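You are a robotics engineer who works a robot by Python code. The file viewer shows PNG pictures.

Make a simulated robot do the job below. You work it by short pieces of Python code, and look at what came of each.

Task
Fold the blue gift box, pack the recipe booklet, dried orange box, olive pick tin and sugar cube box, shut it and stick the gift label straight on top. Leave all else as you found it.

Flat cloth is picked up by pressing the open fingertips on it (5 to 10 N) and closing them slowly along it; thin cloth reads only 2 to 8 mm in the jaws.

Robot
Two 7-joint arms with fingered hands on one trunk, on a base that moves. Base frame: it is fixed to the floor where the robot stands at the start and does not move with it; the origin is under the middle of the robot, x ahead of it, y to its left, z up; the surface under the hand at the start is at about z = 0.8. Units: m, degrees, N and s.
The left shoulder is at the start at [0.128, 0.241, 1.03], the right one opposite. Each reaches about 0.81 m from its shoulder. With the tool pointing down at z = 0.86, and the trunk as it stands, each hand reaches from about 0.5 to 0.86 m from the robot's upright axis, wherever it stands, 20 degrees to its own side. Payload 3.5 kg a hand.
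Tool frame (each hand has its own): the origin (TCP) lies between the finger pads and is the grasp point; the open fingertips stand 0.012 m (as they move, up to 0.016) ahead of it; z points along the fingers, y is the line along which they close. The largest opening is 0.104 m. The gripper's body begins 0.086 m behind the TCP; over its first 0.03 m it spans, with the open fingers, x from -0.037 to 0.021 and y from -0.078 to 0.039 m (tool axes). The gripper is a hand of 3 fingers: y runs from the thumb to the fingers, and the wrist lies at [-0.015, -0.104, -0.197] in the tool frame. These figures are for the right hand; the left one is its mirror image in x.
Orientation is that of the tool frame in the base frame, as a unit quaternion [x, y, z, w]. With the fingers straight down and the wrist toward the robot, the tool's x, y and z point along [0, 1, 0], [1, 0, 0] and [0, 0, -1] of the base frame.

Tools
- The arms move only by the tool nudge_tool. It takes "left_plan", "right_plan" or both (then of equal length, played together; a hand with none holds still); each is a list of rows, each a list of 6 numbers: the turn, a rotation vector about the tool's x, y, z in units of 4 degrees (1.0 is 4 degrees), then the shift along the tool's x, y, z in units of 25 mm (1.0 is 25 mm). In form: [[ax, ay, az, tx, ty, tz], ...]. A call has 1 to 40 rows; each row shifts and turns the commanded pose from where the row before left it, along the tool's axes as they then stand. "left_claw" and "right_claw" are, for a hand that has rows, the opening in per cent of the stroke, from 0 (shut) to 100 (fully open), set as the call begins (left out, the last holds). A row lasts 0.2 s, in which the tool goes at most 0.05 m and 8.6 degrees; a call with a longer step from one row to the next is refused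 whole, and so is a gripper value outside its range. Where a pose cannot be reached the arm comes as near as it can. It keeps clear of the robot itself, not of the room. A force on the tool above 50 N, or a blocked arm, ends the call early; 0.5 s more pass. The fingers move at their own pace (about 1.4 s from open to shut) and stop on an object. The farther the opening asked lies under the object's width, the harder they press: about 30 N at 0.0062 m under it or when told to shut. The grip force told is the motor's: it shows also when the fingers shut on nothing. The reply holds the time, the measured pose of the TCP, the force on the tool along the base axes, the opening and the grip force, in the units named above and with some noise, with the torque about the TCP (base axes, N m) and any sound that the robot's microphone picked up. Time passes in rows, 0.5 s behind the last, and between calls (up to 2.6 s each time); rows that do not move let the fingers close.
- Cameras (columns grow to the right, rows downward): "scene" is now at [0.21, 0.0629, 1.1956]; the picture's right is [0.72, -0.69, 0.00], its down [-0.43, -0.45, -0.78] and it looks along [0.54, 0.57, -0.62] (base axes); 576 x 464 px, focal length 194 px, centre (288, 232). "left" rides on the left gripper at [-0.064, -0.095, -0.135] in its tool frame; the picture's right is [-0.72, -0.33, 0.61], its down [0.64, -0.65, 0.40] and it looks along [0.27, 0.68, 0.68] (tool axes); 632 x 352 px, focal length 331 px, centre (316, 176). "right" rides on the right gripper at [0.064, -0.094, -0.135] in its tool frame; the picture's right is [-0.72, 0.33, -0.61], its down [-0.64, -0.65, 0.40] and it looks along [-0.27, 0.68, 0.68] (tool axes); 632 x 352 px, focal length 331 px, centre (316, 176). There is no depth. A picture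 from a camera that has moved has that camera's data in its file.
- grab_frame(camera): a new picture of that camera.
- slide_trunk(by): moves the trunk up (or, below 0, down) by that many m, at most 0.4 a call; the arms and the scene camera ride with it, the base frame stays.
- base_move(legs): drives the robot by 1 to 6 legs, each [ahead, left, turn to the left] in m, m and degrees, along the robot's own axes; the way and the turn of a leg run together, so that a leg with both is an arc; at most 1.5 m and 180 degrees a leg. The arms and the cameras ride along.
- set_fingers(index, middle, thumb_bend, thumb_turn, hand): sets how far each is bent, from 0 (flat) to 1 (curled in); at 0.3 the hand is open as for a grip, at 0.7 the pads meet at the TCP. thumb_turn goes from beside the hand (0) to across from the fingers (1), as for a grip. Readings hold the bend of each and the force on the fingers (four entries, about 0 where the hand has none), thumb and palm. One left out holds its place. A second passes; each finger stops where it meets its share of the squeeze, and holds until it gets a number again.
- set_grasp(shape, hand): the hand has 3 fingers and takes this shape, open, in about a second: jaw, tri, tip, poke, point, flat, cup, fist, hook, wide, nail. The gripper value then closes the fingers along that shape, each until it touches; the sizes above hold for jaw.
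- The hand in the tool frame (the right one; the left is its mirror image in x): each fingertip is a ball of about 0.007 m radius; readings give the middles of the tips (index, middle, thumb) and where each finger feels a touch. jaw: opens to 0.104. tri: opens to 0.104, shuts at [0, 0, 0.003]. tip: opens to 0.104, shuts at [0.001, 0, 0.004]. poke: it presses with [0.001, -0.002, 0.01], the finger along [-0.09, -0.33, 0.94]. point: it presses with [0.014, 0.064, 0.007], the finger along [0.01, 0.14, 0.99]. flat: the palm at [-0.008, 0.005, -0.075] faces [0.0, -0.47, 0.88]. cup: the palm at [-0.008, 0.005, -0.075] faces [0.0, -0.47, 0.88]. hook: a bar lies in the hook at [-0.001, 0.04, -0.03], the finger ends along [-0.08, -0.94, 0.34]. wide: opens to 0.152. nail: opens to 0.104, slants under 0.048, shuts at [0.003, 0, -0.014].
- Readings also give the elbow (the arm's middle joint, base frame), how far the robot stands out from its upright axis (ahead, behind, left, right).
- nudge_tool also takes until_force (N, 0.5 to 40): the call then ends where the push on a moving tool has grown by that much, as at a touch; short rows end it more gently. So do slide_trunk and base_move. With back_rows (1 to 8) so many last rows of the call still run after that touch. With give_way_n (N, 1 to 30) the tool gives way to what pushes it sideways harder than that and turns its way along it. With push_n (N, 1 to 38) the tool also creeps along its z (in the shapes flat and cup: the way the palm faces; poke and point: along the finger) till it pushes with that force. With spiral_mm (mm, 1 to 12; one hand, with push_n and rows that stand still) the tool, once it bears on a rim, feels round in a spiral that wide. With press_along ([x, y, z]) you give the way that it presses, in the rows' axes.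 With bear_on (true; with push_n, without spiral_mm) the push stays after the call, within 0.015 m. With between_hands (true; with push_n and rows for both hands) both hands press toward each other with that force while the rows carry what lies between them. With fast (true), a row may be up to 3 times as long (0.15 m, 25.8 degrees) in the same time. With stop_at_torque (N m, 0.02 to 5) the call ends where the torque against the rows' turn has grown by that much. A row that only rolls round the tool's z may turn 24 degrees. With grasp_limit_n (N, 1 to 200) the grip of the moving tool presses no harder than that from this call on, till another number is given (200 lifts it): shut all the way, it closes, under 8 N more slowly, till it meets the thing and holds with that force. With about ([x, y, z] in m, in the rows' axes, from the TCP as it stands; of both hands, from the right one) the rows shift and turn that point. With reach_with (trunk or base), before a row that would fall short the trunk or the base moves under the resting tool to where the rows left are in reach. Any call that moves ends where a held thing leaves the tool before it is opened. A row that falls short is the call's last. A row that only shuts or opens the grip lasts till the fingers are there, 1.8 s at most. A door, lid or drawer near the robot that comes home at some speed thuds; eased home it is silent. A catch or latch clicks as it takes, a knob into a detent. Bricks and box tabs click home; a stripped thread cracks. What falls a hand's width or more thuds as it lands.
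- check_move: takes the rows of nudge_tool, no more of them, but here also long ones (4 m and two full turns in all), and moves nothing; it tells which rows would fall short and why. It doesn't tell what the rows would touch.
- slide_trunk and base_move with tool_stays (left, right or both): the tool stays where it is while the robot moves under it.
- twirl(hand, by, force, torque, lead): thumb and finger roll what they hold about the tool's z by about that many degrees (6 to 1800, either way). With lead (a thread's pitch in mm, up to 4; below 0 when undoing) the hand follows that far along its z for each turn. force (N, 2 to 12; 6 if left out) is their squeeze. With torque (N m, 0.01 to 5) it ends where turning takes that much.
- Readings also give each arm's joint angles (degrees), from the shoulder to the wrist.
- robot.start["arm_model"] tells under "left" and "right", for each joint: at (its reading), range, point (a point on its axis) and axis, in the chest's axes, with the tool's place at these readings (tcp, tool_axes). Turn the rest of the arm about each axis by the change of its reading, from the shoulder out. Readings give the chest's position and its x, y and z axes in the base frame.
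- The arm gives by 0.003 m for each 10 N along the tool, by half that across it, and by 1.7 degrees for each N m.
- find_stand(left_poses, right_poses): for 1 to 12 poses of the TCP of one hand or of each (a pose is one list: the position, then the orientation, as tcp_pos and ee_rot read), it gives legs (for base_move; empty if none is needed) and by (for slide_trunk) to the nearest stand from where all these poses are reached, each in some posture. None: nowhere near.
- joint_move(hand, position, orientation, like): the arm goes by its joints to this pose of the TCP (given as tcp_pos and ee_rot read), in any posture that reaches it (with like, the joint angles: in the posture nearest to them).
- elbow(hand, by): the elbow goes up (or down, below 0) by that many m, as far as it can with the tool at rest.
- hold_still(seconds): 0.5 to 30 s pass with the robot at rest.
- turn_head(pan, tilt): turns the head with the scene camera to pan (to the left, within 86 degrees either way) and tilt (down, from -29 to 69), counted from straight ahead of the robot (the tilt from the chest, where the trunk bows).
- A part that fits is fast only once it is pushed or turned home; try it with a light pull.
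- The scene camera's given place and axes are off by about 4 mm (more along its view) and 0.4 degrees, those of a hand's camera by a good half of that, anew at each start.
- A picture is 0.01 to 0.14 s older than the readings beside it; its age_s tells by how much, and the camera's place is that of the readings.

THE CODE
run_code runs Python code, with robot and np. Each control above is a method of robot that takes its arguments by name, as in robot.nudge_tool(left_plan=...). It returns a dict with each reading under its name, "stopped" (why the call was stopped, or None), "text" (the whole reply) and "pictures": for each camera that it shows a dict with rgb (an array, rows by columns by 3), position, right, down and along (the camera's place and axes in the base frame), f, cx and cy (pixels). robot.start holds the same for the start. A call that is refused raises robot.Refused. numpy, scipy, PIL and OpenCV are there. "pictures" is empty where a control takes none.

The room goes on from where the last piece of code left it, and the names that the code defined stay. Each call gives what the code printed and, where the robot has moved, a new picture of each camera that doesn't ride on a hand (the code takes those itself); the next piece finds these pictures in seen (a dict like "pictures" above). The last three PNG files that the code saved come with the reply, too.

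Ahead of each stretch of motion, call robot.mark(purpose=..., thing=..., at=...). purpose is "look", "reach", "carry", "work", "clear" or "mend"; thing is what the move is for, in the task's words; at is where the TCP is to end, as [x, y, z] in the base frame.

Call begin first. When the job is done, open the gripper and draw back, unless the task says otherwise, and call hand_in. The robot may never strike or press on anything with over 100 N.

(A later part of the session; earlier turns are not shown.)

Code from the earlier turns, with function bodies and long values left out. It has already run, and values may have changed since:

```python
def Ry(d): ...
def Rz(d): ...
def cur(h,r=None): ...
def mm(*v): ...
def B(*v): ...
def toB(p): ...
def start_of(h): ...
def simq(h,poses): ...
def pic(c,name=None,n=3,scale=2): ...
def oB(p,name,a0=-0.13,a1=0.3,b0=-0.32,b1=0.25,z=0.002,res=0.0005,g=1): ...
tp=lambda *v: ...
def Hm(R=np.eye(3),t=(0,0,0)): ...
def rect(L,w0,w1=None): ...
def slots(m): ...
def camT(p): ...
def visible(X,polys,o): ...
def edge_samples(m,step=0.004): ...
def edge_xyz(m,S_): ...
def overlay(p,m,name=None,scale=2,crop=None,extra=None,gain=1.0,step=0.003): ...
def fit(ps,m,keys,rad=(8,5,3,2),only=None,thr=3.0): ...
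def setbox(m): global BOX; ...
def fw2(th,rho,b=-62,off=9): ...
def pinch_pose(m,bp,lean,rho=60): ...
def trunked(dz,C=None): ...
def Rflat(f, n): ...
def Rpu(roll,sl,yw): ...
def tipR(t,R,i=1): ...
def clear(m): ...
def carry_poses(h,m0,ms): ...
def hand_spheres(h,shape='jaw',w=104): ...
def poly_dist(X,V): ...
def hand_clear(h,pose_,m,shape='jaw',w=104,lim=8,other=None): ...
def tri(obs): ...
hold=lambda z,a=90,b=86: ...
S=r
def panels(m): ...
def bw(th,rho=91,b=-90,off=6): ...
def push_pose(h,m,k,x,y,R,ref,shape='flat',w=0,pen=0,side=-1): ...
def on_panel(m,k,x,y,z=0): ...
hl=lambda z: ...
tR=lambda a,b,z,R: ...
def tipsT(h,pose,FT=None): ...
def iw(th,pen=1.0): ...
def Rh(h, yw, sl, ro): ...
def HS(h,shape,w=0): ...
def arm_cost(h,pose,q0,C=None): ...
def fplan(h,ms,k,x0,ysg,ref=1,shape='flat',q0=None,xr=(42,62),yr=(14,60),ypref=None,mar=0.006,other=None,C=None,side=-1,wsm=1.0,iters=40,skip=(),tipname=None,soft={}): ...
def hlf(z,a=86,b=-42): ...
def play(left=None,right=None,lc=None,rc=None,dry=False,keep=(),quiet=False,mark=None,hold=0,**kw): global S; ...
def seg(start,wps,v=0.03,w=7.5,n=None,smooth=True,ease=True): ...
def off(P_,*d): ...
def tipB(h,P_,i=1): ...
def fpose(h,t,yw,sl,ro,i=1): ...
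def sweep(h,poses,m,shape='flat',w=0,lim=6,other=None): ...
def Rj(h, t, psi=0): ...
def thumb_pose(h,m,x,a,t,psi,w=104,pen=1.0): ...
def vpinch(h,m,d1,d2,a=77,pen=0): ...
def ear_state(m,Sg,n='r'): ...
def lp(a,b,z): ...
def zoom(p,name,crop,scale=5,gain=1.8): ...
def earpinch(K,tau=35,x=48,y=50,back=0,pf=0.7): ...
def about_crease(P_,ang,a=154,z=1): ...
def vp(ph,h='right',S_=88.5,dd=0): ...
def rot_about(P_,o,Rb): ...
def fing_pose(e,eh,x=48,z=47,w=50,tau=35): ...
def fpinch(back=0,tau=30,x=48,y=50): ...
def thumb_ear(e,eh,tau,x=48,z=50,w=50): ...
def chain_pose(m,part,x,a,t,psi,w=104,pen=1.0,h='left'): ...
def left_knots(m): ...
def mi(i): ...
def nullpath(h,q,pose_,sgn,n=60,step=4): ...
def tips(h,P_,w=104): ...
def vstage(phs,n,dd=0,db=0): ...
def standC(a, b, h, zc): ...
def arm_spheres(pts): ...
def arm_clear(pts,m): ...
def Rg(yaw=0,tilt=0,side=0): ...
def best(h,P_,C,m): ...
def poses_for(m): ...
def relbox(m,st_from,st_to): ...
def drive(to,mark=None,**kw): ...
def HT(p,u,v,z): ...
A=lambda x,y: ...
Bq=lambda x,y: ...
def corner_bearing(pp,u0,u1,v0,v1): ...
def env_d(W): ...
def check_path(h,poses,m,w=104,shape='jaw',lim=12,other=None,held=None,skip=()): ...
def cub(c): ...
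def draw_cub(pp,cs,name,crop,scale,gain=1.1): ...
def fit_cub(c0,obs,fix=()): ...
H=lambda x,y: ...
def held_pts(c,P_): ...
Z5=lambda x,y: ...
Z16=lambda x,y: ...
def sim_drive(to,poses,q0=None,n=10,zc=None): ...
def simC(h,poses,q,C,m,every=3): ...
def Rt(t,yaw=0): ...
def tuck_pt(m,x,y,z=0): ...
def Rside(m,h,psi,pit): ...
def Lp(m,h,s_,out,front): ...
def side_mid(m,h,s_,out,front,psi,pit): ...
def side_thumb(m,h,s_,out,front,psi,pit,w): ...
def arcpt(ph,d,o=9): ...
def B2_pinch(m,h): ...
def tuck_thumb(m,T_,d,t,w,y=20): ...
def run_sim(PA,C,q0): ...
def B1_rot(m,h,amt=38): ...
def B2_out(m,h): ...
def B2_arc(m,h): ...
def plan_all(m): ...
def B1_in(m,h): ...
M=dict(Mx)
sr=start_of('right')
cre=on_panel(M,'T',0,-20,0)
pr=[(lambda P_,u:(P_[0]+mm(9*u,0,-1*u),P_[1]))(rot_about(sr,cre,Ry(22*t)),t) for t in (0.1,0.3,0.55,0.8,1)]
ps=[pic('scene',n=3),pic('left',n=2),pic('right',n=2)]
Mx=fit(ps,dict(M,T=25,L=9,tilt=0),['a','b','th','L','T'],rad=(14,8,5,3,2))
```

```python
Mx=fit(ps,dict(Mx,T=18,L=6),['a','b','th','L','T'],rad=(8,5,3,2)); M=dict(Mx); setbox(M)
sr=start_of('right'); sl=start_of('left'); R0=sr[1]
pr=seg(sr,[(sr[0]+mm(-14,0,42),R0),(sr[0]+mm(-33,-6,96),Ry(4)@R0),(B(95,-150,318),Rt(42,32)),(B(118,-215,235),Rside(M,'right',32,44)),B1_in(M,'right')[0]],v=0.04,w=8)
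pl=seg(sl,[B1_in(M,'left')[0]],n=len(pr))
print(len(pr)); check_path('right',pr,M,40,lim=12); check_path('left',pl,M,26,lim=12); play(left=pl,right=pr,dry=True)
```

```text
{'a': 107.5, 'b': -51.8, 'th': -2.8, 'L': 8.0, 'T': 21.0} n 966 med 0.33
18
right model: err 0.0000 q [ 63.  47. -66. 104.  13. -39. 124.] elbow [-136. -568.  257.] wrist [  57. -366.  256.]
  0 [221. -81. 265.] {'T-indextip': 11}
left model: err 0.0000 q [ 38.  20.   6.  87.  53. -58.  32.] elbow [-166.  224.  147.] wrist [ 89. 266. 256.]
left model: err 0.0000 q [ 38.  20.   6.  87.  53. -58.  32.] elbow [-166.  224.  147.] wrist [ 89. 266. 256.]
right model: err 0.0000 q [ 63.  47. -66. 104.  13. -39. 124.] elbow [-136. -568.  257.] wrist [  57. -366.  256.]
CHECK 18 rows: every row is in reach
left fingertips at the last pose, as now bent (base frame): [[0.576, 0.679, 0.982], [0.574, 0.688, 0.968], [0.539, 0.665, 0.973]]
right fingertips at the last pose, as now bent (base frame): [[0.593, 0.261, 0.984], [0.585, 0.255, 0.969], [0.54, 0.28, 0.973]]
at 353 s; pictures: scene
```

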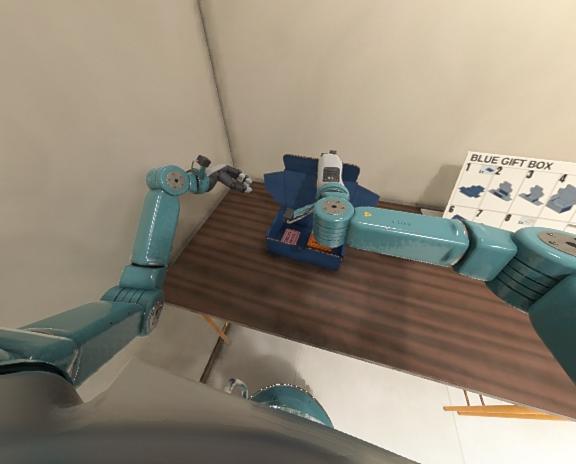

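```python
r=play(right=pr,mark=('reach','blue gift box','right'),keep=('right',))
ps=[pic('scene',n=3),pic('left',n=3),pic('right',n=3)]
Mx=fit(ps,dict(M,T=20,L=6,tilt=0),['a','b','th','L','T'],rad=(14,8,5,3,2)); overlay(ps[2],Mx,'r.png',2,gain=1.3); overlay(ps[1],Mx,'l.png',2,gain=1.3); overlay(ps[0],Mx,'s.png',5,(235,140,395,300))
```

```text
t 357.1 stopped: None
right T [ 240.  -262.7  177.4] y [ 0.88 -0.46  0.11] z [ 0.45  0.73 -0.52] F [-0.1 -0.5 -0.4] w 0.0376 gf 0.1 ff [0.0, 0.1, 0.0, 0.0, 0.0, 0.1]
   q [63.6, 47.2, -66.6, 104.2, 13.5, -39.4, 123.9] elbowT [-136. -569.  257.] tipsT [[265.1, -269.5, 183.3], [262.5, -276.9, 168.3], [218.5, -248.1, 174.1]]
   * right joints allow a turn about the tool's z of [130.0, -160.0]
{'a': 104.1, 'b': -52.3, 'th': -2.8, 'L': -0.1, 'T': 22.7} n 1265 med 0.33
at 357 s; pictures: scene, r.png, l.png, s.png
```

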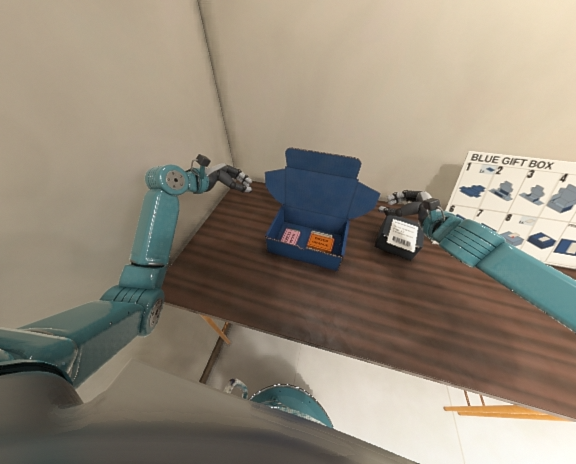

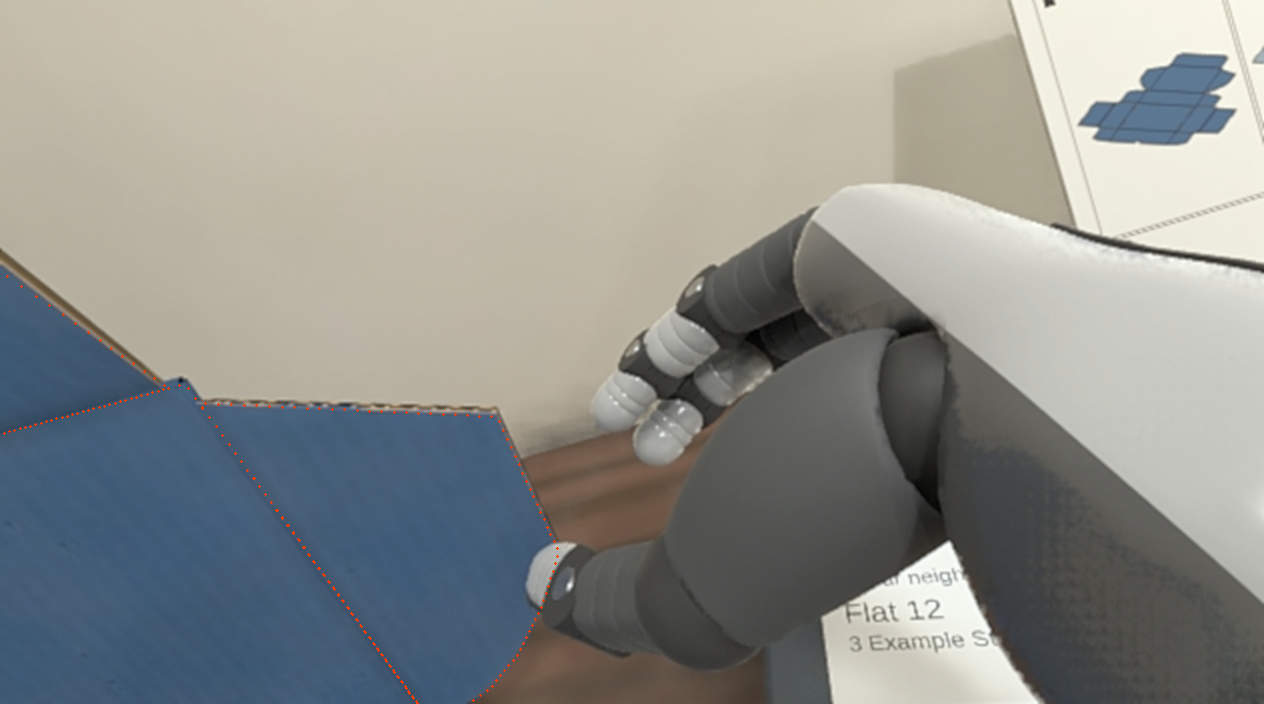

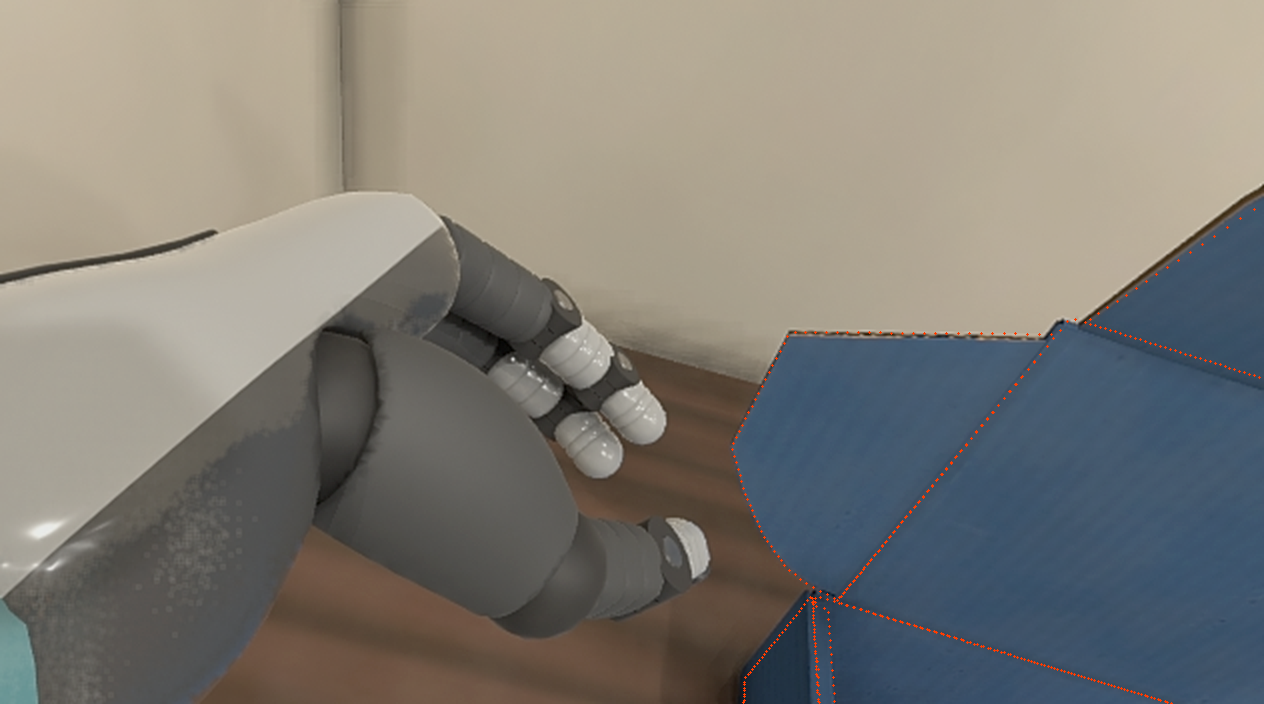

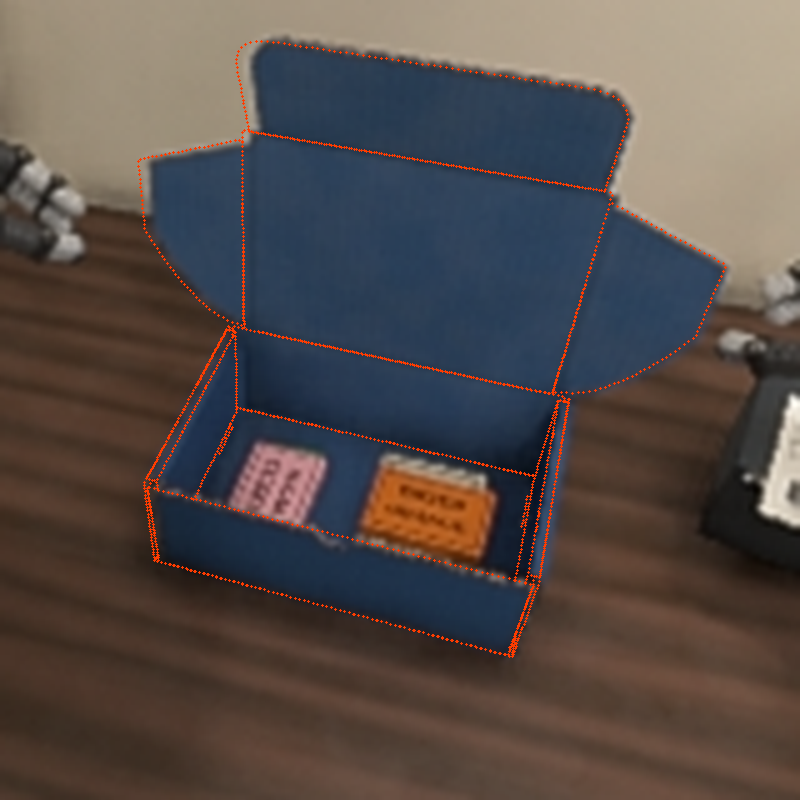

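```python
M=dict(Mx,L=0); setbox(M)
SP,DP=107,52
def Bpose(m,h,ph,L_,psi,pit,d=DP,dz=0):
    P_=side_mid(dict(m,L=L_),h,SP,*arcpt(ph,d,0),psi,pit); return P_[0]+mm(0,0,dz),P_[1]
def B_app(m,h): return [side_mid(m,h,SP,92,0,20,36),side_mid(m,h,SP,74,0,14,36),Bpose(m,h,0,0,10,36)]
BK1=[(6,0,17,36),(14,0,26,36),(24,0,36,36),(36,0,46,36),(50,0,53,36),(65,0,59,36),(80,0,64,36),(95,1,68,36)]
BK2=[(95,8,68,38),(95,16,68,41),(94,25,68,45),(93,34,68,49),(92,42,68,53),(91,49,68,57)]
def B_all(m,h):
    a=seg(start_of(h),B_app(m,h),v=0.02); return a,[Bpose(m,h,*k,dz=-2) for k in BK1],[Bpose(m,h,*k,dz=-2) for k in BK2]
BA={h:B_all(M,h) for h in ('left','right')}
for h,o in (('left','right'),('right','left')):
    a,b1,b2=BA[h]; ms_=[M]*len(a)+[dict(M,Dl=k[0],Dr=k[0],L=k[1]) for k in BK1+BK2]; oth=[BA[o][0][0]]*len(a)+BA[o][1]+BA[o][2]
    check_path(h,a+b1+b2,lambda i:ms_[i],3,lim=10,skip=('Dl','Dr'),other=lambda i:(o,oth[i],'jaw',3))
    for (q,pts) in simq(h,a+b1+b2)[len(a)-1::4]: print('    ',np.round(q),np.round(pts[3]*1000),np.round(pts[5]*1000))
```

```text
left model: err 0.0000 q [  2.   1. -21. 109. -78. -42. 142.] elbow [-332.  108.   73.] wrist [-72.  12. 108.]
  18 [153.  52. 127.] {'hand': 15}
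  19 [148.  53. 113.] {'hand': 8}
left model: err 0.0000 q [  2.   1. -21. 109. -78. -42. 142.] elbow [-332.  108.   73.] wrist [-72.  12. 108.]
     [ 52.  21.  -1.  73.  60. -71.  25.] [-110.  222.  193.] [147. 256. 297.]
     [ 35.  13.  -5. 109.  12. -73.  73.] [-170.  181.  125.] [ 48. 144. 297.]
     [ 32.  -1. -17. 115. -27. -83.  93.] [-182.   99.  110.] [ 15.  23. 293.]
     [  8.   3. -22. 117. -54. -52. 120.] [-302.  121.   74.] [-59.  18. 167.]
right model: err 0.0000 q [  48.    6.  -85.   90.  -51. -108.  163.] elbow [-132. -372.  142.] wrist [-77. -99. 108.]
  12 [ 201. -162.  188.] {'j6': -110}
  13 [ 188. -161.  181.] {'j6': -110}
  14 [ 175. -160.  171.] {'j6': -111}
  15 [ 162. -160.  158.] {'j6': -111}
  16 [ 150. -161.  142.] {'j6': -110}
  17 [ 143. -161.  127.] {'j6': -109, 'hand': 15}
  18 [ 138. -162.  113.] {'hand': 8}
right model: err 0.0000 q [  48.    6.  -85.   90.  -51. -108.  163.] elbow [-132. -372.  142.] wrist [-77. -99. 108.]
     [ 83.  43. -81.  91.  55. -30.  94.] [ -91. -550.  314.] [ 117. -363.  297.]
     [ 71.  31. -72. 109.  11. -82. 140.] [ -78. -498.  258.] [  29. -243.  297.]
     [  69.    8.  -72.   98.   -4. -110.  149.] [ -58. -383.  233.] [   8. -118.  293.]
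     [  54.    8.  -84.   98.  -38. -110.  158.] [-106. -383.  167.] [ -65. -106.  167.]
at 357 s; pictures: none, as the robot has not moved
```

```python
DP=54
def B_app(m,h): return [side_mid(m,h,SP,92,0,22,33),side_mid(m,h,SP,74,0,16,31),Bpose(m,h,0,0,11,28,DP)]
BK1=[(6,0,18,28),(14,0,26,28),(24,0,35,27),(36,0,44,26),(50,0,50,25),(65,0,55,24),(80,0,59,24),(95,1,62,24)]
BK2=[(95,8,61,27),(95,16,60,32),(94,25,59,38),(93,34,58,44),(92,42,57,50),(91,49,56,56)]
def B_all(m,h):
    a=seg(start_of(h),B_app(m,h),v=0.02); return a,[Bpose(m,h,*k,d=DP,dz=-2) for k in BK1],[Bpose(m,h,*k,d=DP,dz=-2) for k in BK2]
BA={h:B_all(M,h) for h in ('left','right')}
for h,o in (('left','right'),('right','left')):
    a,b1,b2=BA[h]; ms_=[M]*len(a)+[dict(M,Dl=k[0],Dr=k[0],L=k[1]) for k in BK1+BK2]; oth=[BA[o][0][0]]*len(a)+BA[o][1]+BA[o][2]
    check_path(h,a+b1+b2,lambda i:ms_[i],3,lim=10,skip=('Dl','Dr'),other=lambda i:(o,oth[i],'jaw',3))
    for (q,pts) in simq(h,a+b1+b2)[len(a)-1::2]: print('    ',np.round(q),np.round(pts[3]*1000),np.round(pts[5]*1000))
for k,P_ in zip(BK1+BK2,BA['left'][1]+BA['left'][2]):
    n_=panels(dict(M,Dl=k[0],L=k[1]))[1]['Dl'][:3,2]; print(k,np.round(n_@P_[1],2),{a:b for a,b in hand_clear('left',P_,dict(M,Dl=k[0],L=k[1]),'jaw',3,1).items() if 'tip' not in a})
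```

```text
left model: err 0.0000 q [ -3. -21.   3. 110. -58.  -2. 100.] elbow [-353.    7.   94.] wrist [-76.  47.  98.]
  19 [147.  54. 112.] {'j2': -20}
left model: err 0.0000 q [ -3. -21.   3. 110. -58.  -2. 100.] elbow [-353.    7.   94.] wrist [-76.  47.  98.]
     [ 50.  20.   3.  72.  65. -69.  23.] [-118.  218.  182.] [142. 269. 272.]
     [ 39.  18.   3.  92.  47. -63.  46.] [-158.  210.  143.] [ 90. 229. 271.]
     [ 29.  10.   2. 109.  19. -62.  67.] [-193.  165.  109.] [ 38. 165. 266.]
     [ 24.  -1.  -1. 117.  -3. -63.  77.] [-217.  109.   93.] [  8. 106. 260.]
     [ 22.  -9.  -6. 118. -21. -61.  84.] [-231.   66.   92.] [ -4.  53. 255.]
     [ 11.  -7.  -7. 120. -23. -45.  86.] [-285.   75.   79.] [-37.  57. 207.]
     [  1.  -9.  -6. 117. -35. -24.  91.] [-335.   64.   78.] [-64.  55. 147.]
     [ -3. -21.   3. 110. -58.  -2. 100.] [-353.    7.   94.] [-76.  47.  98.]
right model: err 0.0000 q [ 41.  12. -80.  95. -60. -95. 153.] elbow [-159. -402.  125.] wrist [ -85. -133.   98.]
right model: err 0.0000 q [ 41.  12. -80.  95. -60. -95. 153.] elbow [-159. -402.  125.] wrist [ -85. -133.   98.]
     [ 78.  44. -80.  91.  49. -22. 102.] [-101. -557.  298.] [ 111. -376.  272.]
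     [ 64.  41. -64. 104.  18. -46. 125.] [-115. -545.  248.] [  63. -331.  271.]
     [ 57.  31. -61. 112.  -2. -72. 139.] [-113. -502.  207.] [  17. -262.  266.]
     [ 54.  21. -62. 111. -15. -88. 143.] [-107. -450.  182.] [  -7. -201.  260.]
     [ 54.  11. -64. 105. -24. -97. 145.] [-102. -399.  173.] [ -14. -146.  255.]
     [ 49.  14. -71. 107. -36. -94. 148.] [-122. -411.  155.] [ -47. -147.  207.]
     [ 44.  14. -77. 103. -50. -94. 151.] [-144. -413.  137.] [ -74. -142.  147.]
     [ 41.  12. -80.  95. -60. -95. 153.] [-159. -402.  125.] [ -85. -133.   98.]
(6, 0, 18, 28) [ 0.1  -0.98 -0.18] {}
(14, 0, 26, 28) [ 0.1  -0.98 -0.18] {}
(24, 0, 35, 27) [ 0.09 -0.98 -0.17] {}
(36, 0, 44, 26) [ 0.06 -0.99 -0.13] {}
(50, 0, 50, 25) [ 0. -1.  0.] {}
(65, 0, 55, 24) [-0.07 -0.98  0.16] {}
(80, 0, 59, 24) [-0.15 -0.93  0.33] {}
(95, 1, 62, 24) [-0.22 -0.84  0.5 ] {'thumb-Dl': 0}
(95, 8, 61, 27) [-0.25 -0.83  0.5 ] {'thumb-Dl': 0}
(95, 16, 60, 32) [-0.3  -0.82  0.49] {'thumb-Dl': -1}
(94, 25, 59, 38) [-0.35 -0.82  0.45] {'thumb-Dl': -1}
(93, 34, 58, 44) [-0.4  -0.82  0.41] {'thumb-Dl': 0}
(92, 42, 57, 50) [-0.44 -0.82  0.37] {'thumb-Dl': 0}
(91, 49, 56, 56) [-0.48 -0.82  0.32] {'thumb-Dl': 0}
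at 357 s; pictures: none, as the robot has not moved
```

```python
n=max(len(BA[h][0]) for h in BA); ap={h:seg(start_of(h),B_app(M,h),n=n) for h in BA}
for h in ap: check_path(h,ap[h],M,28,lim=5)
r=play(left=ap['left'],right=ap['right'],lc=27,rc=27,mark=('reach','blue gift box','right'),keep=('left','right'),grasp_limit_n=16)
ps=[pic('scene',n=2),pic('left',n=2),pic('right',n=2)]
Mx=fit(ps,M,['a','b','th','L'],rad=(8,5,3,2)); overlay(ps[2],Mx,'r.png',2,gain=1.3); overlay(ps[1],Mx,'l.png',2,gain=1.3)
```

```text
left model: err 0.0000 q [ 50.  20.   3.  72.  65. -69.  23.] elbow [-118.  218.  182.] wrist [142. 269. 272.]
right model: err 0.0000 q [ 78.  44. -79.  91.  49. -22. 102.] elbow [-101. -556.  298.] wrist [ 111. -376.  272.]
t 358.9 stopped: None
left T [268.4 104.3 187.4] y [ 0.99  0.14 -0.02] z [ 0.11 -0.87 -0.47] F [ 0.4 -0.1  0.4] w 0.0282 gf 0.0 ff [0.0, 0.0, 0.1, 0.1, 0.1, 0.0]
   q [50.2, 19.5, 2.9, 70.6, 64.6, -68.9, 22.5] elbowT [-116.  213.  185.] tipsT [[290.0, 101.2, 190.7], [288.6, 108.7, 175.3], [246.3, 98.2, 186.1]]
right T [ 254.1 -224.   190. ] y [ 0.97 -0.24 -0.03] z [ 0.2   0.86 -0.48] F [-0.5 -0.1  0.2] w 0.0258 gf 0.1 ff [0.1, 0.0, 0.0, 0.1, 0.0, 0.0]
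   q [78.1, 44.0, -79.8, 90.6, 49.4, -21.5, 101.5] elbowT [-103. -554.  299.] tipsT [[276.3, -223.2, 192.9], [274.2, -230.2, 176.8], [233.9, -216.3, 189.6]]
   * left joints allow a turn about the tool's z of [50.0, -90.0]
   * right joints allow a turn about the tool's z of [110.0, -90.0]
{'a': 103.8, 'b': -53.6, 'th': -2.8, 'L': -0.0} n 1338 med 0.28
at 359 s; pictures: scene, r.png, l.png
```

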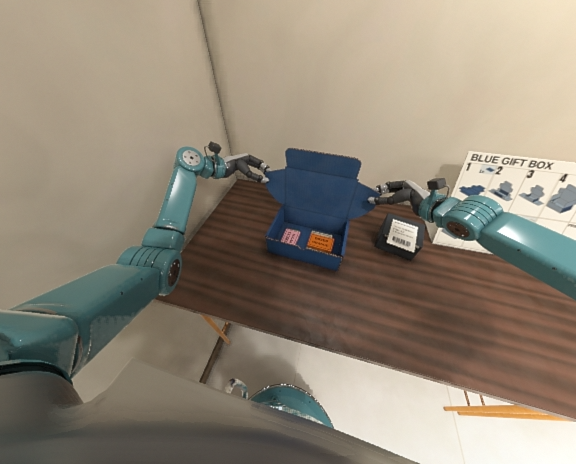

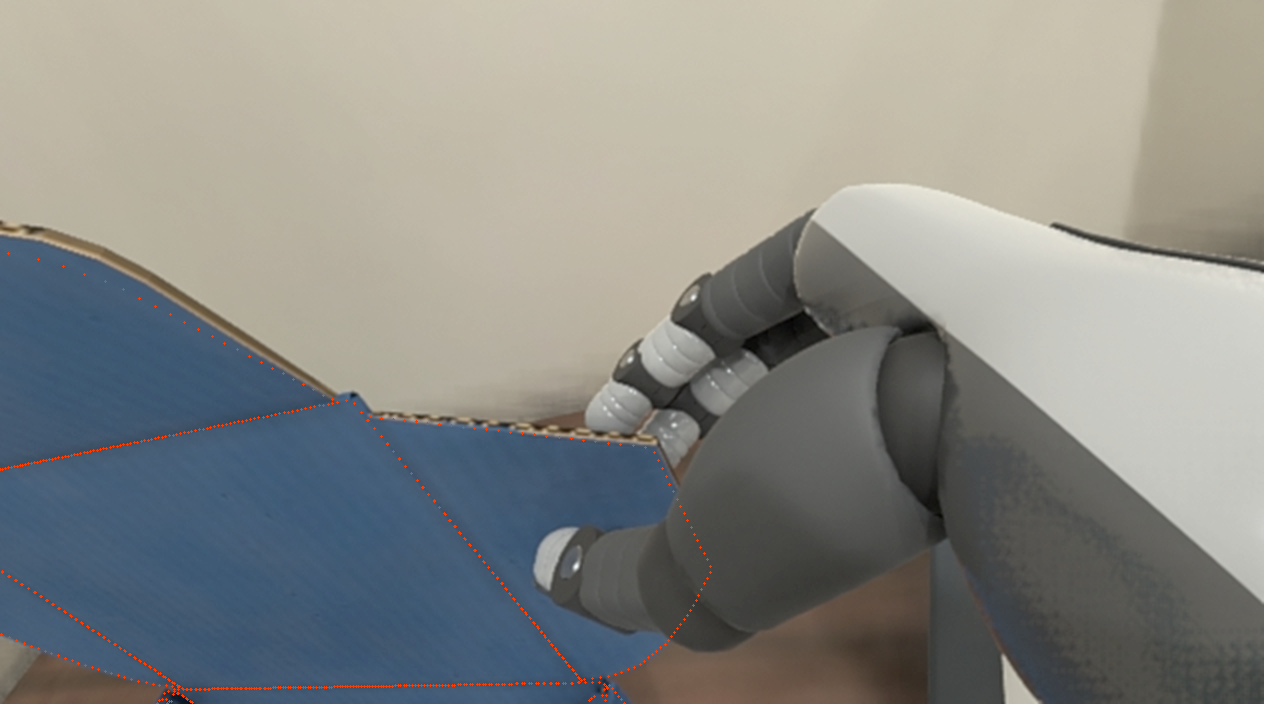

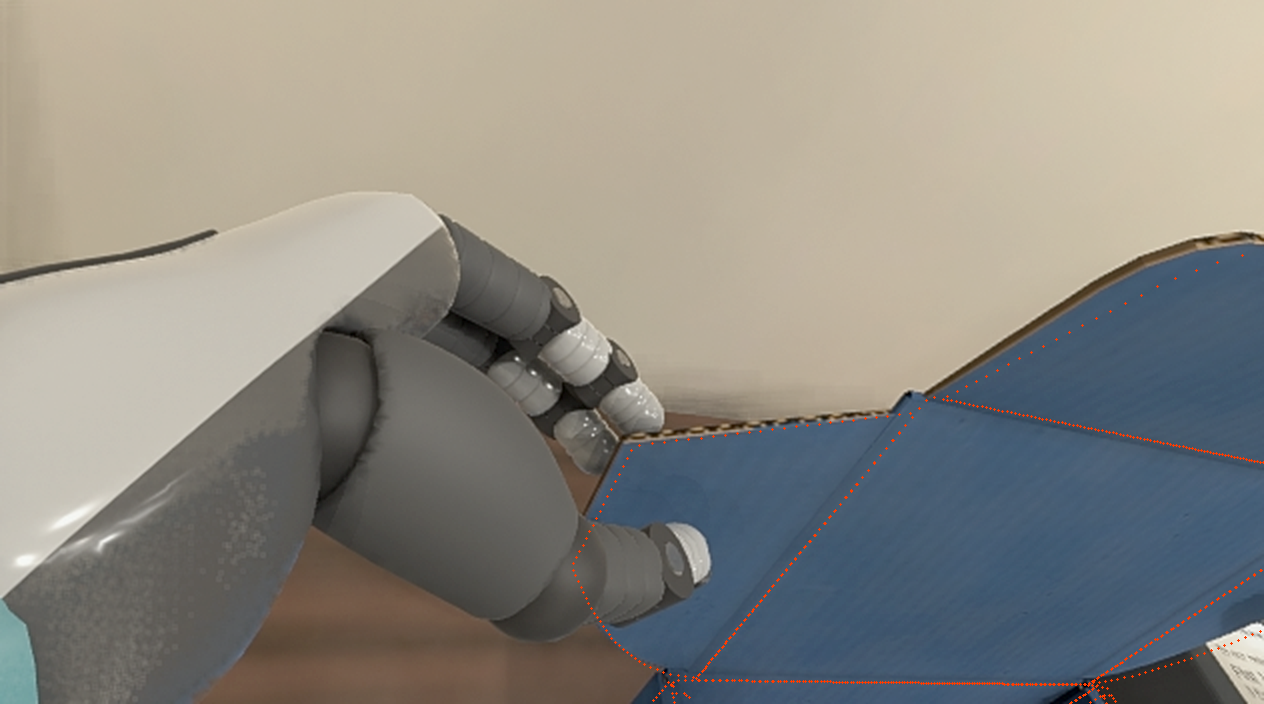

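```python
st={h:start_of(h) for h in BA}
r=play(left=[st['left']]*3,right=[st['right']]*3,lc=0,rc=0,grasp_limit_n=16,mark=('work','blue gift box','right'),keep=('left','right'))
r=play(left=[off(st['left'],0,0,-2)]+BA['left'][1][:5],right=[off(st['right'],0,0,-2)]+BA['right'][1][:5],mark=('work','blue gift box','right'),keep=('left','right'))
ps=[pic('scene',n=2),pic('left',n=2),pic('right',n=2)]
Mx=fit(ps,dict(M,Dl=48,Dr=48,T=17),['a','b','th','L','Dl','Dr','T'],rad=(14,8,5,3,2)); overlay(ps[2],Mx,'r.png',2,gain=1.3); overlay(ps[1],Mx,'l.png',2,gain=1.3); overlay(ps[0],Mx,'s.png',5,(235,140,395,300))
```

```text
t 361.1 stopped: None
left T [270.  105.5 190.9] y [ 0.99  0.14 -0.02] z [ 0.11 -0.87 -0.47] F [ 0.5 -1.9  2.1] w 0.0 gf 15.7 ff [10.2, 5.2, 0.0, 0.0, 15.2, 0.1]
   q [50.2, 19.5, 2.9, 70.7, 64.6, -68.8, 22.6] elbowT [-116.  213.  185.] tipsT [[274.4, 100.7, 192.2], [274.3, 108.3, 178.7], [261.2, 102.1, 189.1]]
right T [ 254.  -223.8  189.9] y [ 0.97 -0.24 -0.03] z [ 0.2   0.86 -0.48] F [ 0.5  1.7 -0.5] w 0.0 gf 16.1 ff [11.0, 4.7, 0.1, 0.0, 15.5, 0.1]
   q [78.0, 43.9, -79.7, 90.6, 49.2, -21.6, 101.6] elbowT [-103. -554.  299.] tipsT [[261.1, -217.5, 193.8], [260.7, -228.1, 178.8], [249.3, -220.2, 188.8]]
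   * left_mean force [0.14, -0.46, 0.51]
   * left_touch [[-0.002, -0.0014, 0.0033], [0.0121, -0.0006, 0.0037], [0.0012, -0.0032, 0.0029]]
   * right_mean force [-0.05, 0.51, 0.14]
   * right_touch [[0.0058, 0.0015, 0.0046], [-0.0118, 0.0031, 0.0031], [0.0011, -0.0011, 0.0037]]
   * left joints allow a turn about the tool's z of [50.0, -90.0]
   * right joints allow a turn about the tool's z of [110.0, -90.0]
Traceback (most recent call last):
  File "code210", line 3, in <module>
    r=play(left=[off(st['left'],0,0,-2)]+BA['left'][1][:5],right=[off(st['right'],0,0,-2)]+BA['right'][1][:5],mark=('work','blue gift box','right'),keep=('left','right'))
  File "code77", line 15, in play
    r=robot.nudge_tool(**args,**kw)
Refused: row 4 steps farther than a row can; nothing moved
at 361 s; pictures: scene
```

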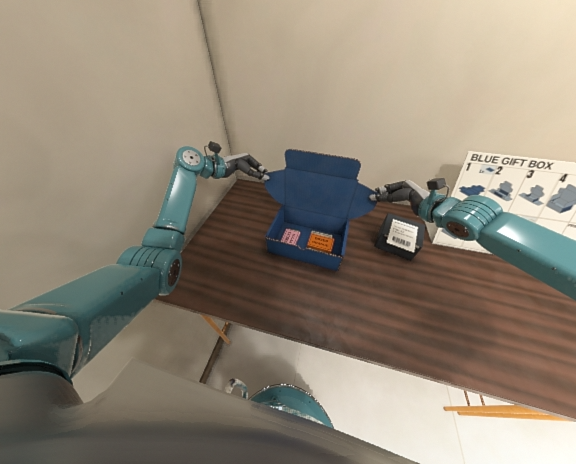

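```python
def knots(K,h,m,n,dz=-2,start=None):
    K=np.array(K,float); u=np.linspace(0,len(K)-1,n+1)[1:]
    return [Bpose(m,h,*[np.interp(x,np.arange(len(K)),K[:,j]) for j in range(4)],d=DP,dz=dz) for x in u]
K1=[(0,0,11,28)]+BK1[:5]
pl=[off(st['left'],0,0,-2)]+knots(K1,'left',M,8); pr=[off(st['right'],0,0,-2)]+knots(K1,'right',M,8)
r=play(left=pl,right=pr,mark=('work','blue gift box','right'),keep=('left','right'))
ps=[pic('scene',n=2),pic('left',n=2),pic('right',n=2)]
Mx=fit(ps,dict(M,Dl=48,Dr=48,T=17),['a','b','th','L','Dl','Dr','T'],rad=(14,8,5,3,2)); overlay(ps[2],Mx,'r.png',2,gain=1.3); overlay(ps[1],Mx,'l.png',2,gain=1.3); overlay(ps[0],Mx,'s.png',5,(235,140,395,300))
```

```text
t 363.3 stopped: None
left T [226.1  90.2 188.6] y [ 0.67  0.74 -0.01] z [ 0.66 -0.61 -0.44] F [-0.6  4.1  2.5] w 0.0 gf 16.4 ff [11.8, 6.4, 0.0, 0.0, 15.9, 0.0]
   q [26.8, 10.0, -2.9, 113.2, 7.6, -61.9, 79.1] elbowT [-206.  165.  102.] tipsT [[231.3, 89.3, 188.1], [228.0, 94.9, 176.4], [221.6, 82.0, 186.9]]
right T [ 210.8 -204.9  187.2] y [ 0.6  -0.8  -0.02] z [ 0.72  0.54 -0.44] F [-0.5 -4.9  0.9] w 0.0 gf 15.6 ff [14.8, 5.2, 0.1, 0.0, 16.6, 0.0]
   q [56.7, 27.4, -63.3, 112.0, -8.1, -81.6, 143.4] elbowT [-109. -482.  200.] tipsT [[219.8, -204.9, 194.5], [213.6, -212.3, 176.1], [209.7, -197.5, 186.9]]
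   * left_touch [[-0.0015, -0.0006, 0.0034], [0.012, -0.0002, 0.0039], [0.0005, -0.0039, 0.0027]]
   * right_touch [[0.0105, 0.0004, 0.0046], [-0.0105, 0.003, 0.0036], [0.001, -0.0013, 0.0032]]
   * left joints allow a turn about the tool's z of [340.0, -90.0]
   * right joints allow a turn about the tool's z of [100.0, -210.0]
{'a': 101.8, 'b': -50.4, 'th': -3.3, 'L': 4.6, 'Dl': 45.1, 'Dr': 40.3, 'T': 16.9} n 1424 med 0.33
at 363 s; pictures: scene, r.png, l.png, s.png
```

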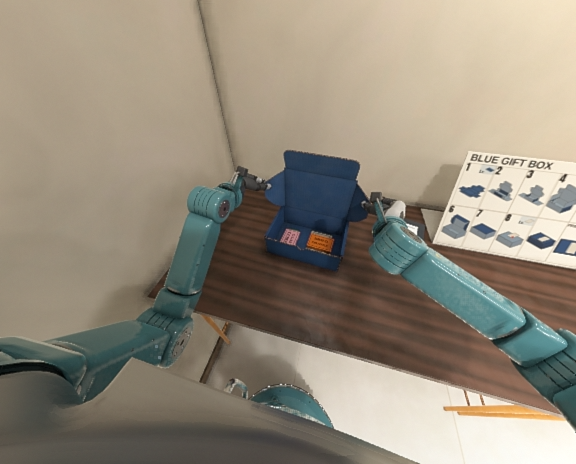

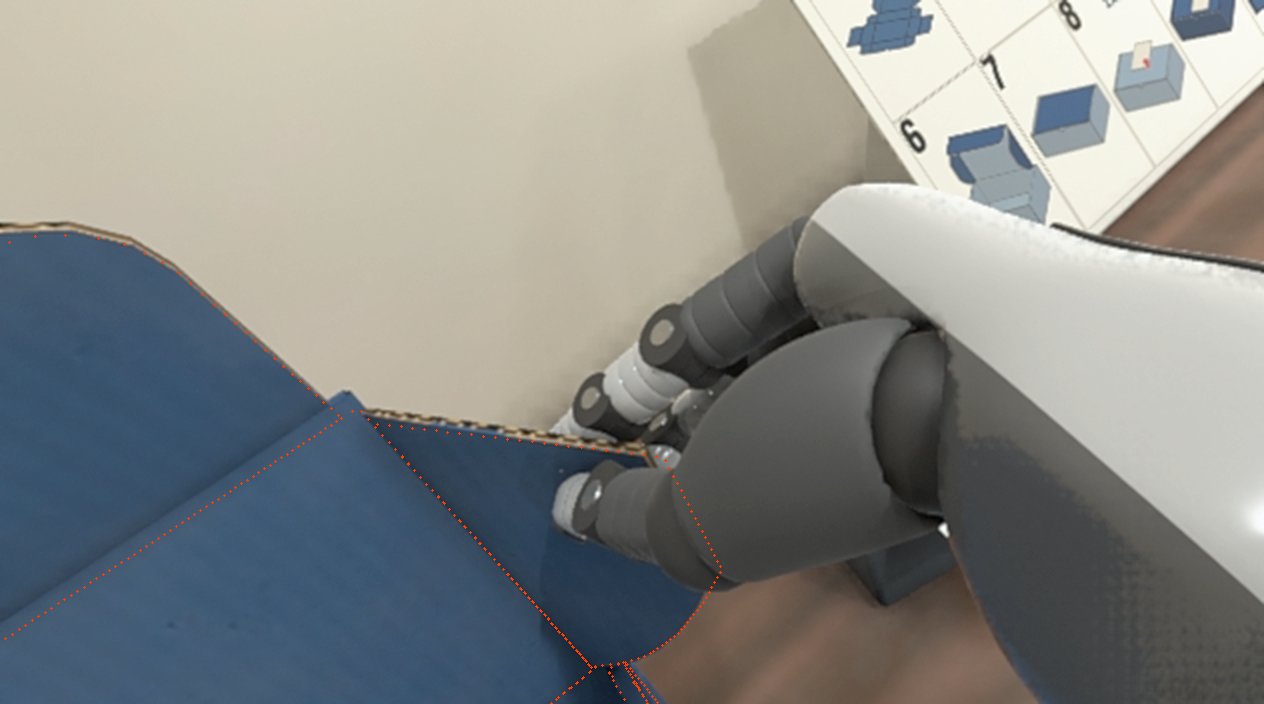

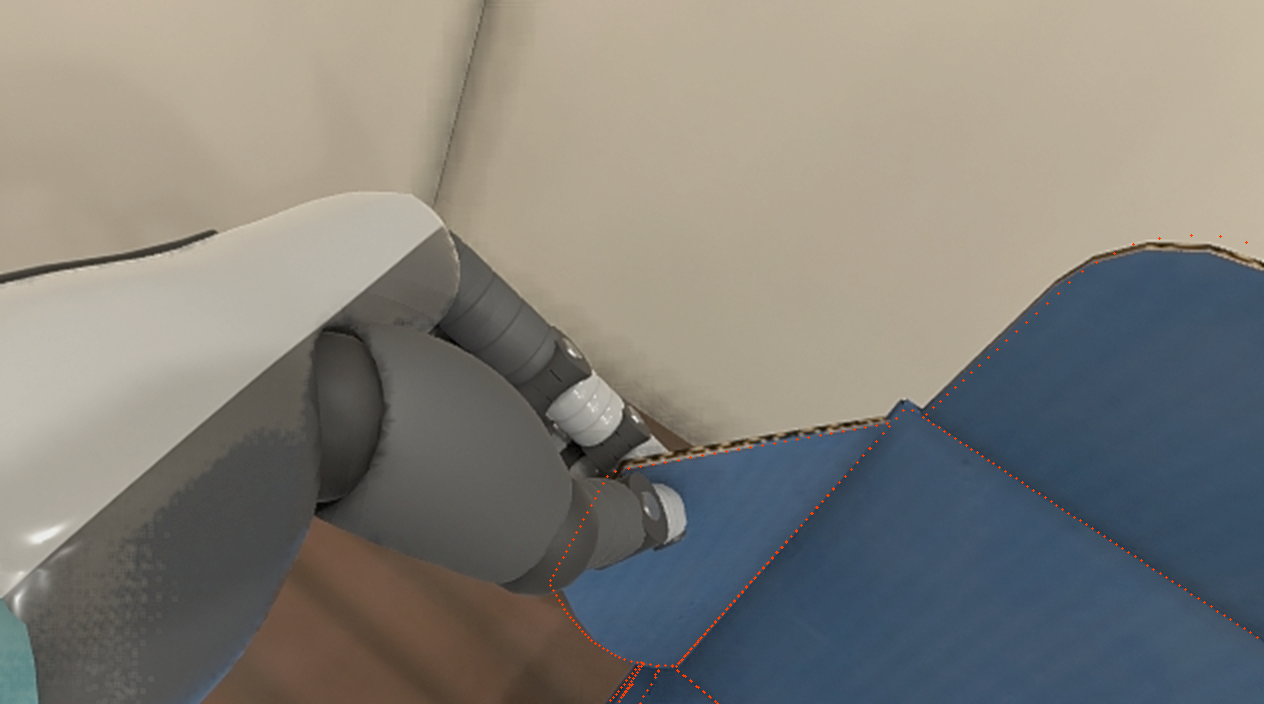

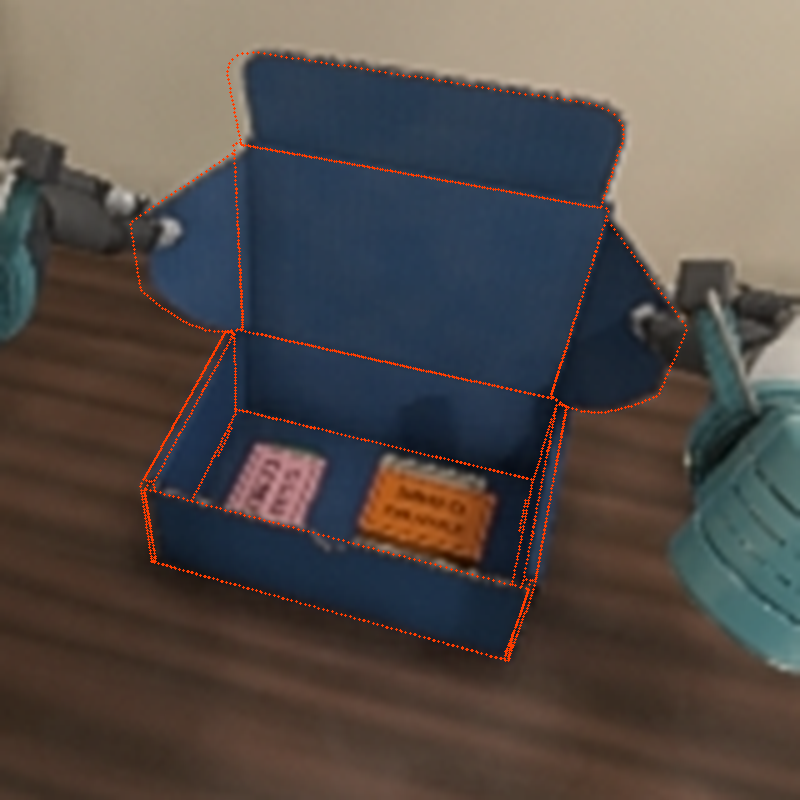

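```python
import inspect
ps=[pic('scene',n=2),pic('left',n=2),pic('right',n=2)]
overlay(ps[0],Mx,'s.png',5,(235,120,395,300))
overlay(ps[1],Mx,'l.png',2)
overlay(ps[2],Mx,'r.png',2)
```

```text
at 363 s; pictures: s.png, l.png, r.png
```

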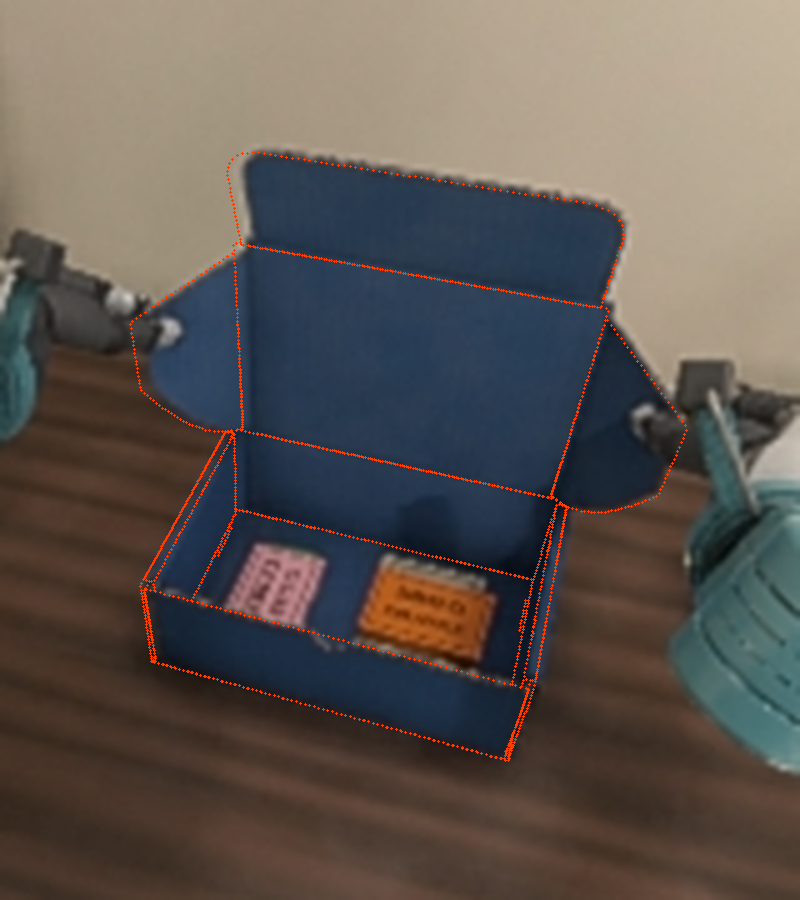

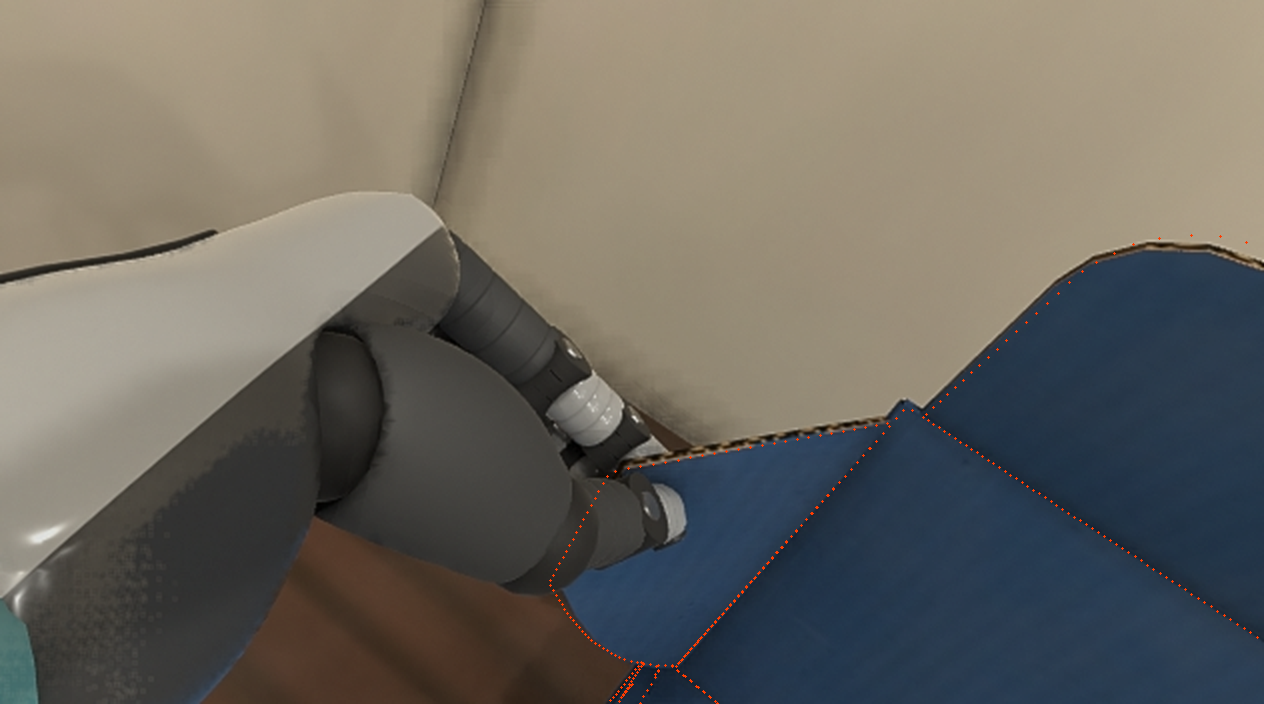

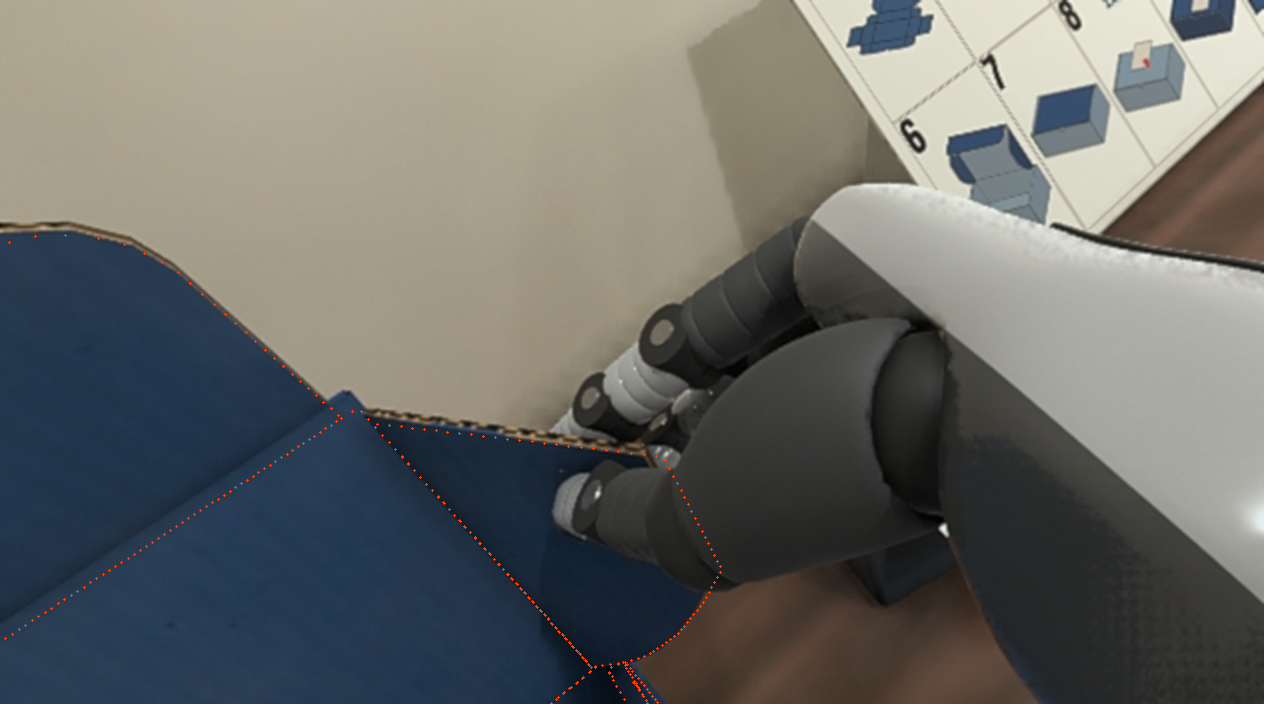

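```python
K=BK1[4:]
PL_=knots(K,'left',M,10); PR_=knots(K,'right',M,10)
play(left=PL_,right=PR_,dry=True)
for h,PP in (('left',PL_),('right',PR_)):
    print(h,[np.round(q).astype(int).tolist() for q,_ in simq(h,PP)][::3])
    print(np.round(PP[-1][0]*1000), np.round(start_of(h)[0]*1000), np.round(cur(h)[0]*1000))
print(S['text'])
```

```text
left model: err 0.0000 q [ 22.  -4. -10. 117. -21. -63.  90.] elbow [-229.   89.   92.] wrist [ -4.  53. 255.]
right model: err 0.0000 q [ 55.  12. -65. 104. -22. -97. 146.] elbow [-100. -402.  179.] wrist [ -14. -146.  255.]
CHECK 10 rows: every row is in reach
left fingertips at the last pose, as now bent (base frame): [[0.517, 0.576, 0.987], [0.512, 0.58, 0.975], [0.509, 0.567, 0.985]]
right fingertips at the last pose, as now bent (base frame): [[0.523, 0.366, 0.996], [0.516, 0.359, 0.976], [0.514, 0.374, 0.988]]
left model: err 0.0000 q [ 22.  -4. -10. 117. -21. -63.  90.] elbow [-229.   89.   92.] wrist [ -4.  53. 255.]
left [[26, 8, -4, 114, 4, -62, 80], [24, 3, -5, 117, -5, -63, 84], [23, -1, -7, 117, -13, -64, 87], [22, -4, -10, 117, -21, -63, 90]]
[209.  47. 188.] [226.  86. 189.] [226.  90. 189.]
right model: err 0.0000 q [ 55.  12. -65. 104. -22. -97. 146.] elbow [-100. -402.  179.] wrist [ -14. -146.  255.]
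right [[56, 26, -64, 112, -10, -83, 144], [56, 21, -64, 110, -15, -89, 145], [55, 16, -65, 108, -18, -94, 146], [55, 12, -65, 104, -22, -97, 146]]
[ 199. -162.  188.] [ 212. -202.  189.] [ 211. -205.  187.]
time_s: 363.3
left_tcp_pos: [0.5253, 0.6186, 0.9886]
left_ee_rot: [0.278, 0.802, -0.181, 0.497]
left_ft_force: [-0.9, 4.1, 2.5]
left_torque: [0.06, -0.03, 0.0]
left_gripper_width: 0.0
left_gripper_force: 16.4
left_shape: jaw
left_bend: [0.7, 0.71, 0.69, 1.0]
left_finger forces: [11.8, 6.4, 0.0, 0.0, 15.9, 0.0]
left_fingertips: [[-0.0016, 0.0029, 0.0042], [0.0117, 0.0049, 0.0038], [0.0007, -0.0091, 0.0028]]
left_touch: [[-0.0015, -0.0006, 0.0034], [0.012, -0.0002, 0.0039], [0.0005, -0.0039, 0.0027]]
left_joint angles: [26.8, 10.0, -2.9, 113.2, 7.6, -61.9, 79.1]
left_elbow: [0.0893, 0.6649, 0.9023]
right_tcp_pos: [0.5291, 0.3231, 0.9872]
right_ee_rot: [0.798, 0.288, 0.494, -0.189]
right_ft_force: [-0.2, -4.9, 0.9]
right_torque: [0.03, 0.05, -0.04]
right_gripper_width: 0.0
right_gripper_force: 15.6
right_shape: jaw
right_bend: [0.69, 0.7, 0.7, 1.0]
right_finger forces: [14.8, 5.2, 0.1, 0.0, 16.6, 0.0]
right_fingertips: [[0.0098, 0.0052, 0.0032], [-0.0108, 0.0078, 0.0029], [0.0012, -0.0066, 0.0033]]
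right_touch: [[0.0105, 0.0004, 0.0046], [-0.0105, 0.003, 0.0036], [0.001, -0.0013, 0.0032]]
right_joint angles: [56.7, 27.4, -63.3, 112.0, -8.1, -81.6, 143.4]
right_elbow: [0.2276, 0.0262, 0.9995]
left joints allow a turn about the tool's z of: [340.0, -90.0]
right joints allow a turn about the tool's z of: [100.0, -210.0]
trunk travel left (down, up): [-0.274, 0.48]
robot x, y, heading: [-0.0863, 0.3561, 3.8]
stands out: [0.645, 0.24, 0.345, 0.426]
chest position: [-0.0323, 0.3657, 1.1806]
chest axes: [[0.9867, 0.0668, -0.1484], [-0.0675, 0.9977, 0.0001], [0.148, 0.0099, 0.9889]]
head pan, tilt: [15.0, 47.9]
at 363 s; pictures: scene
```

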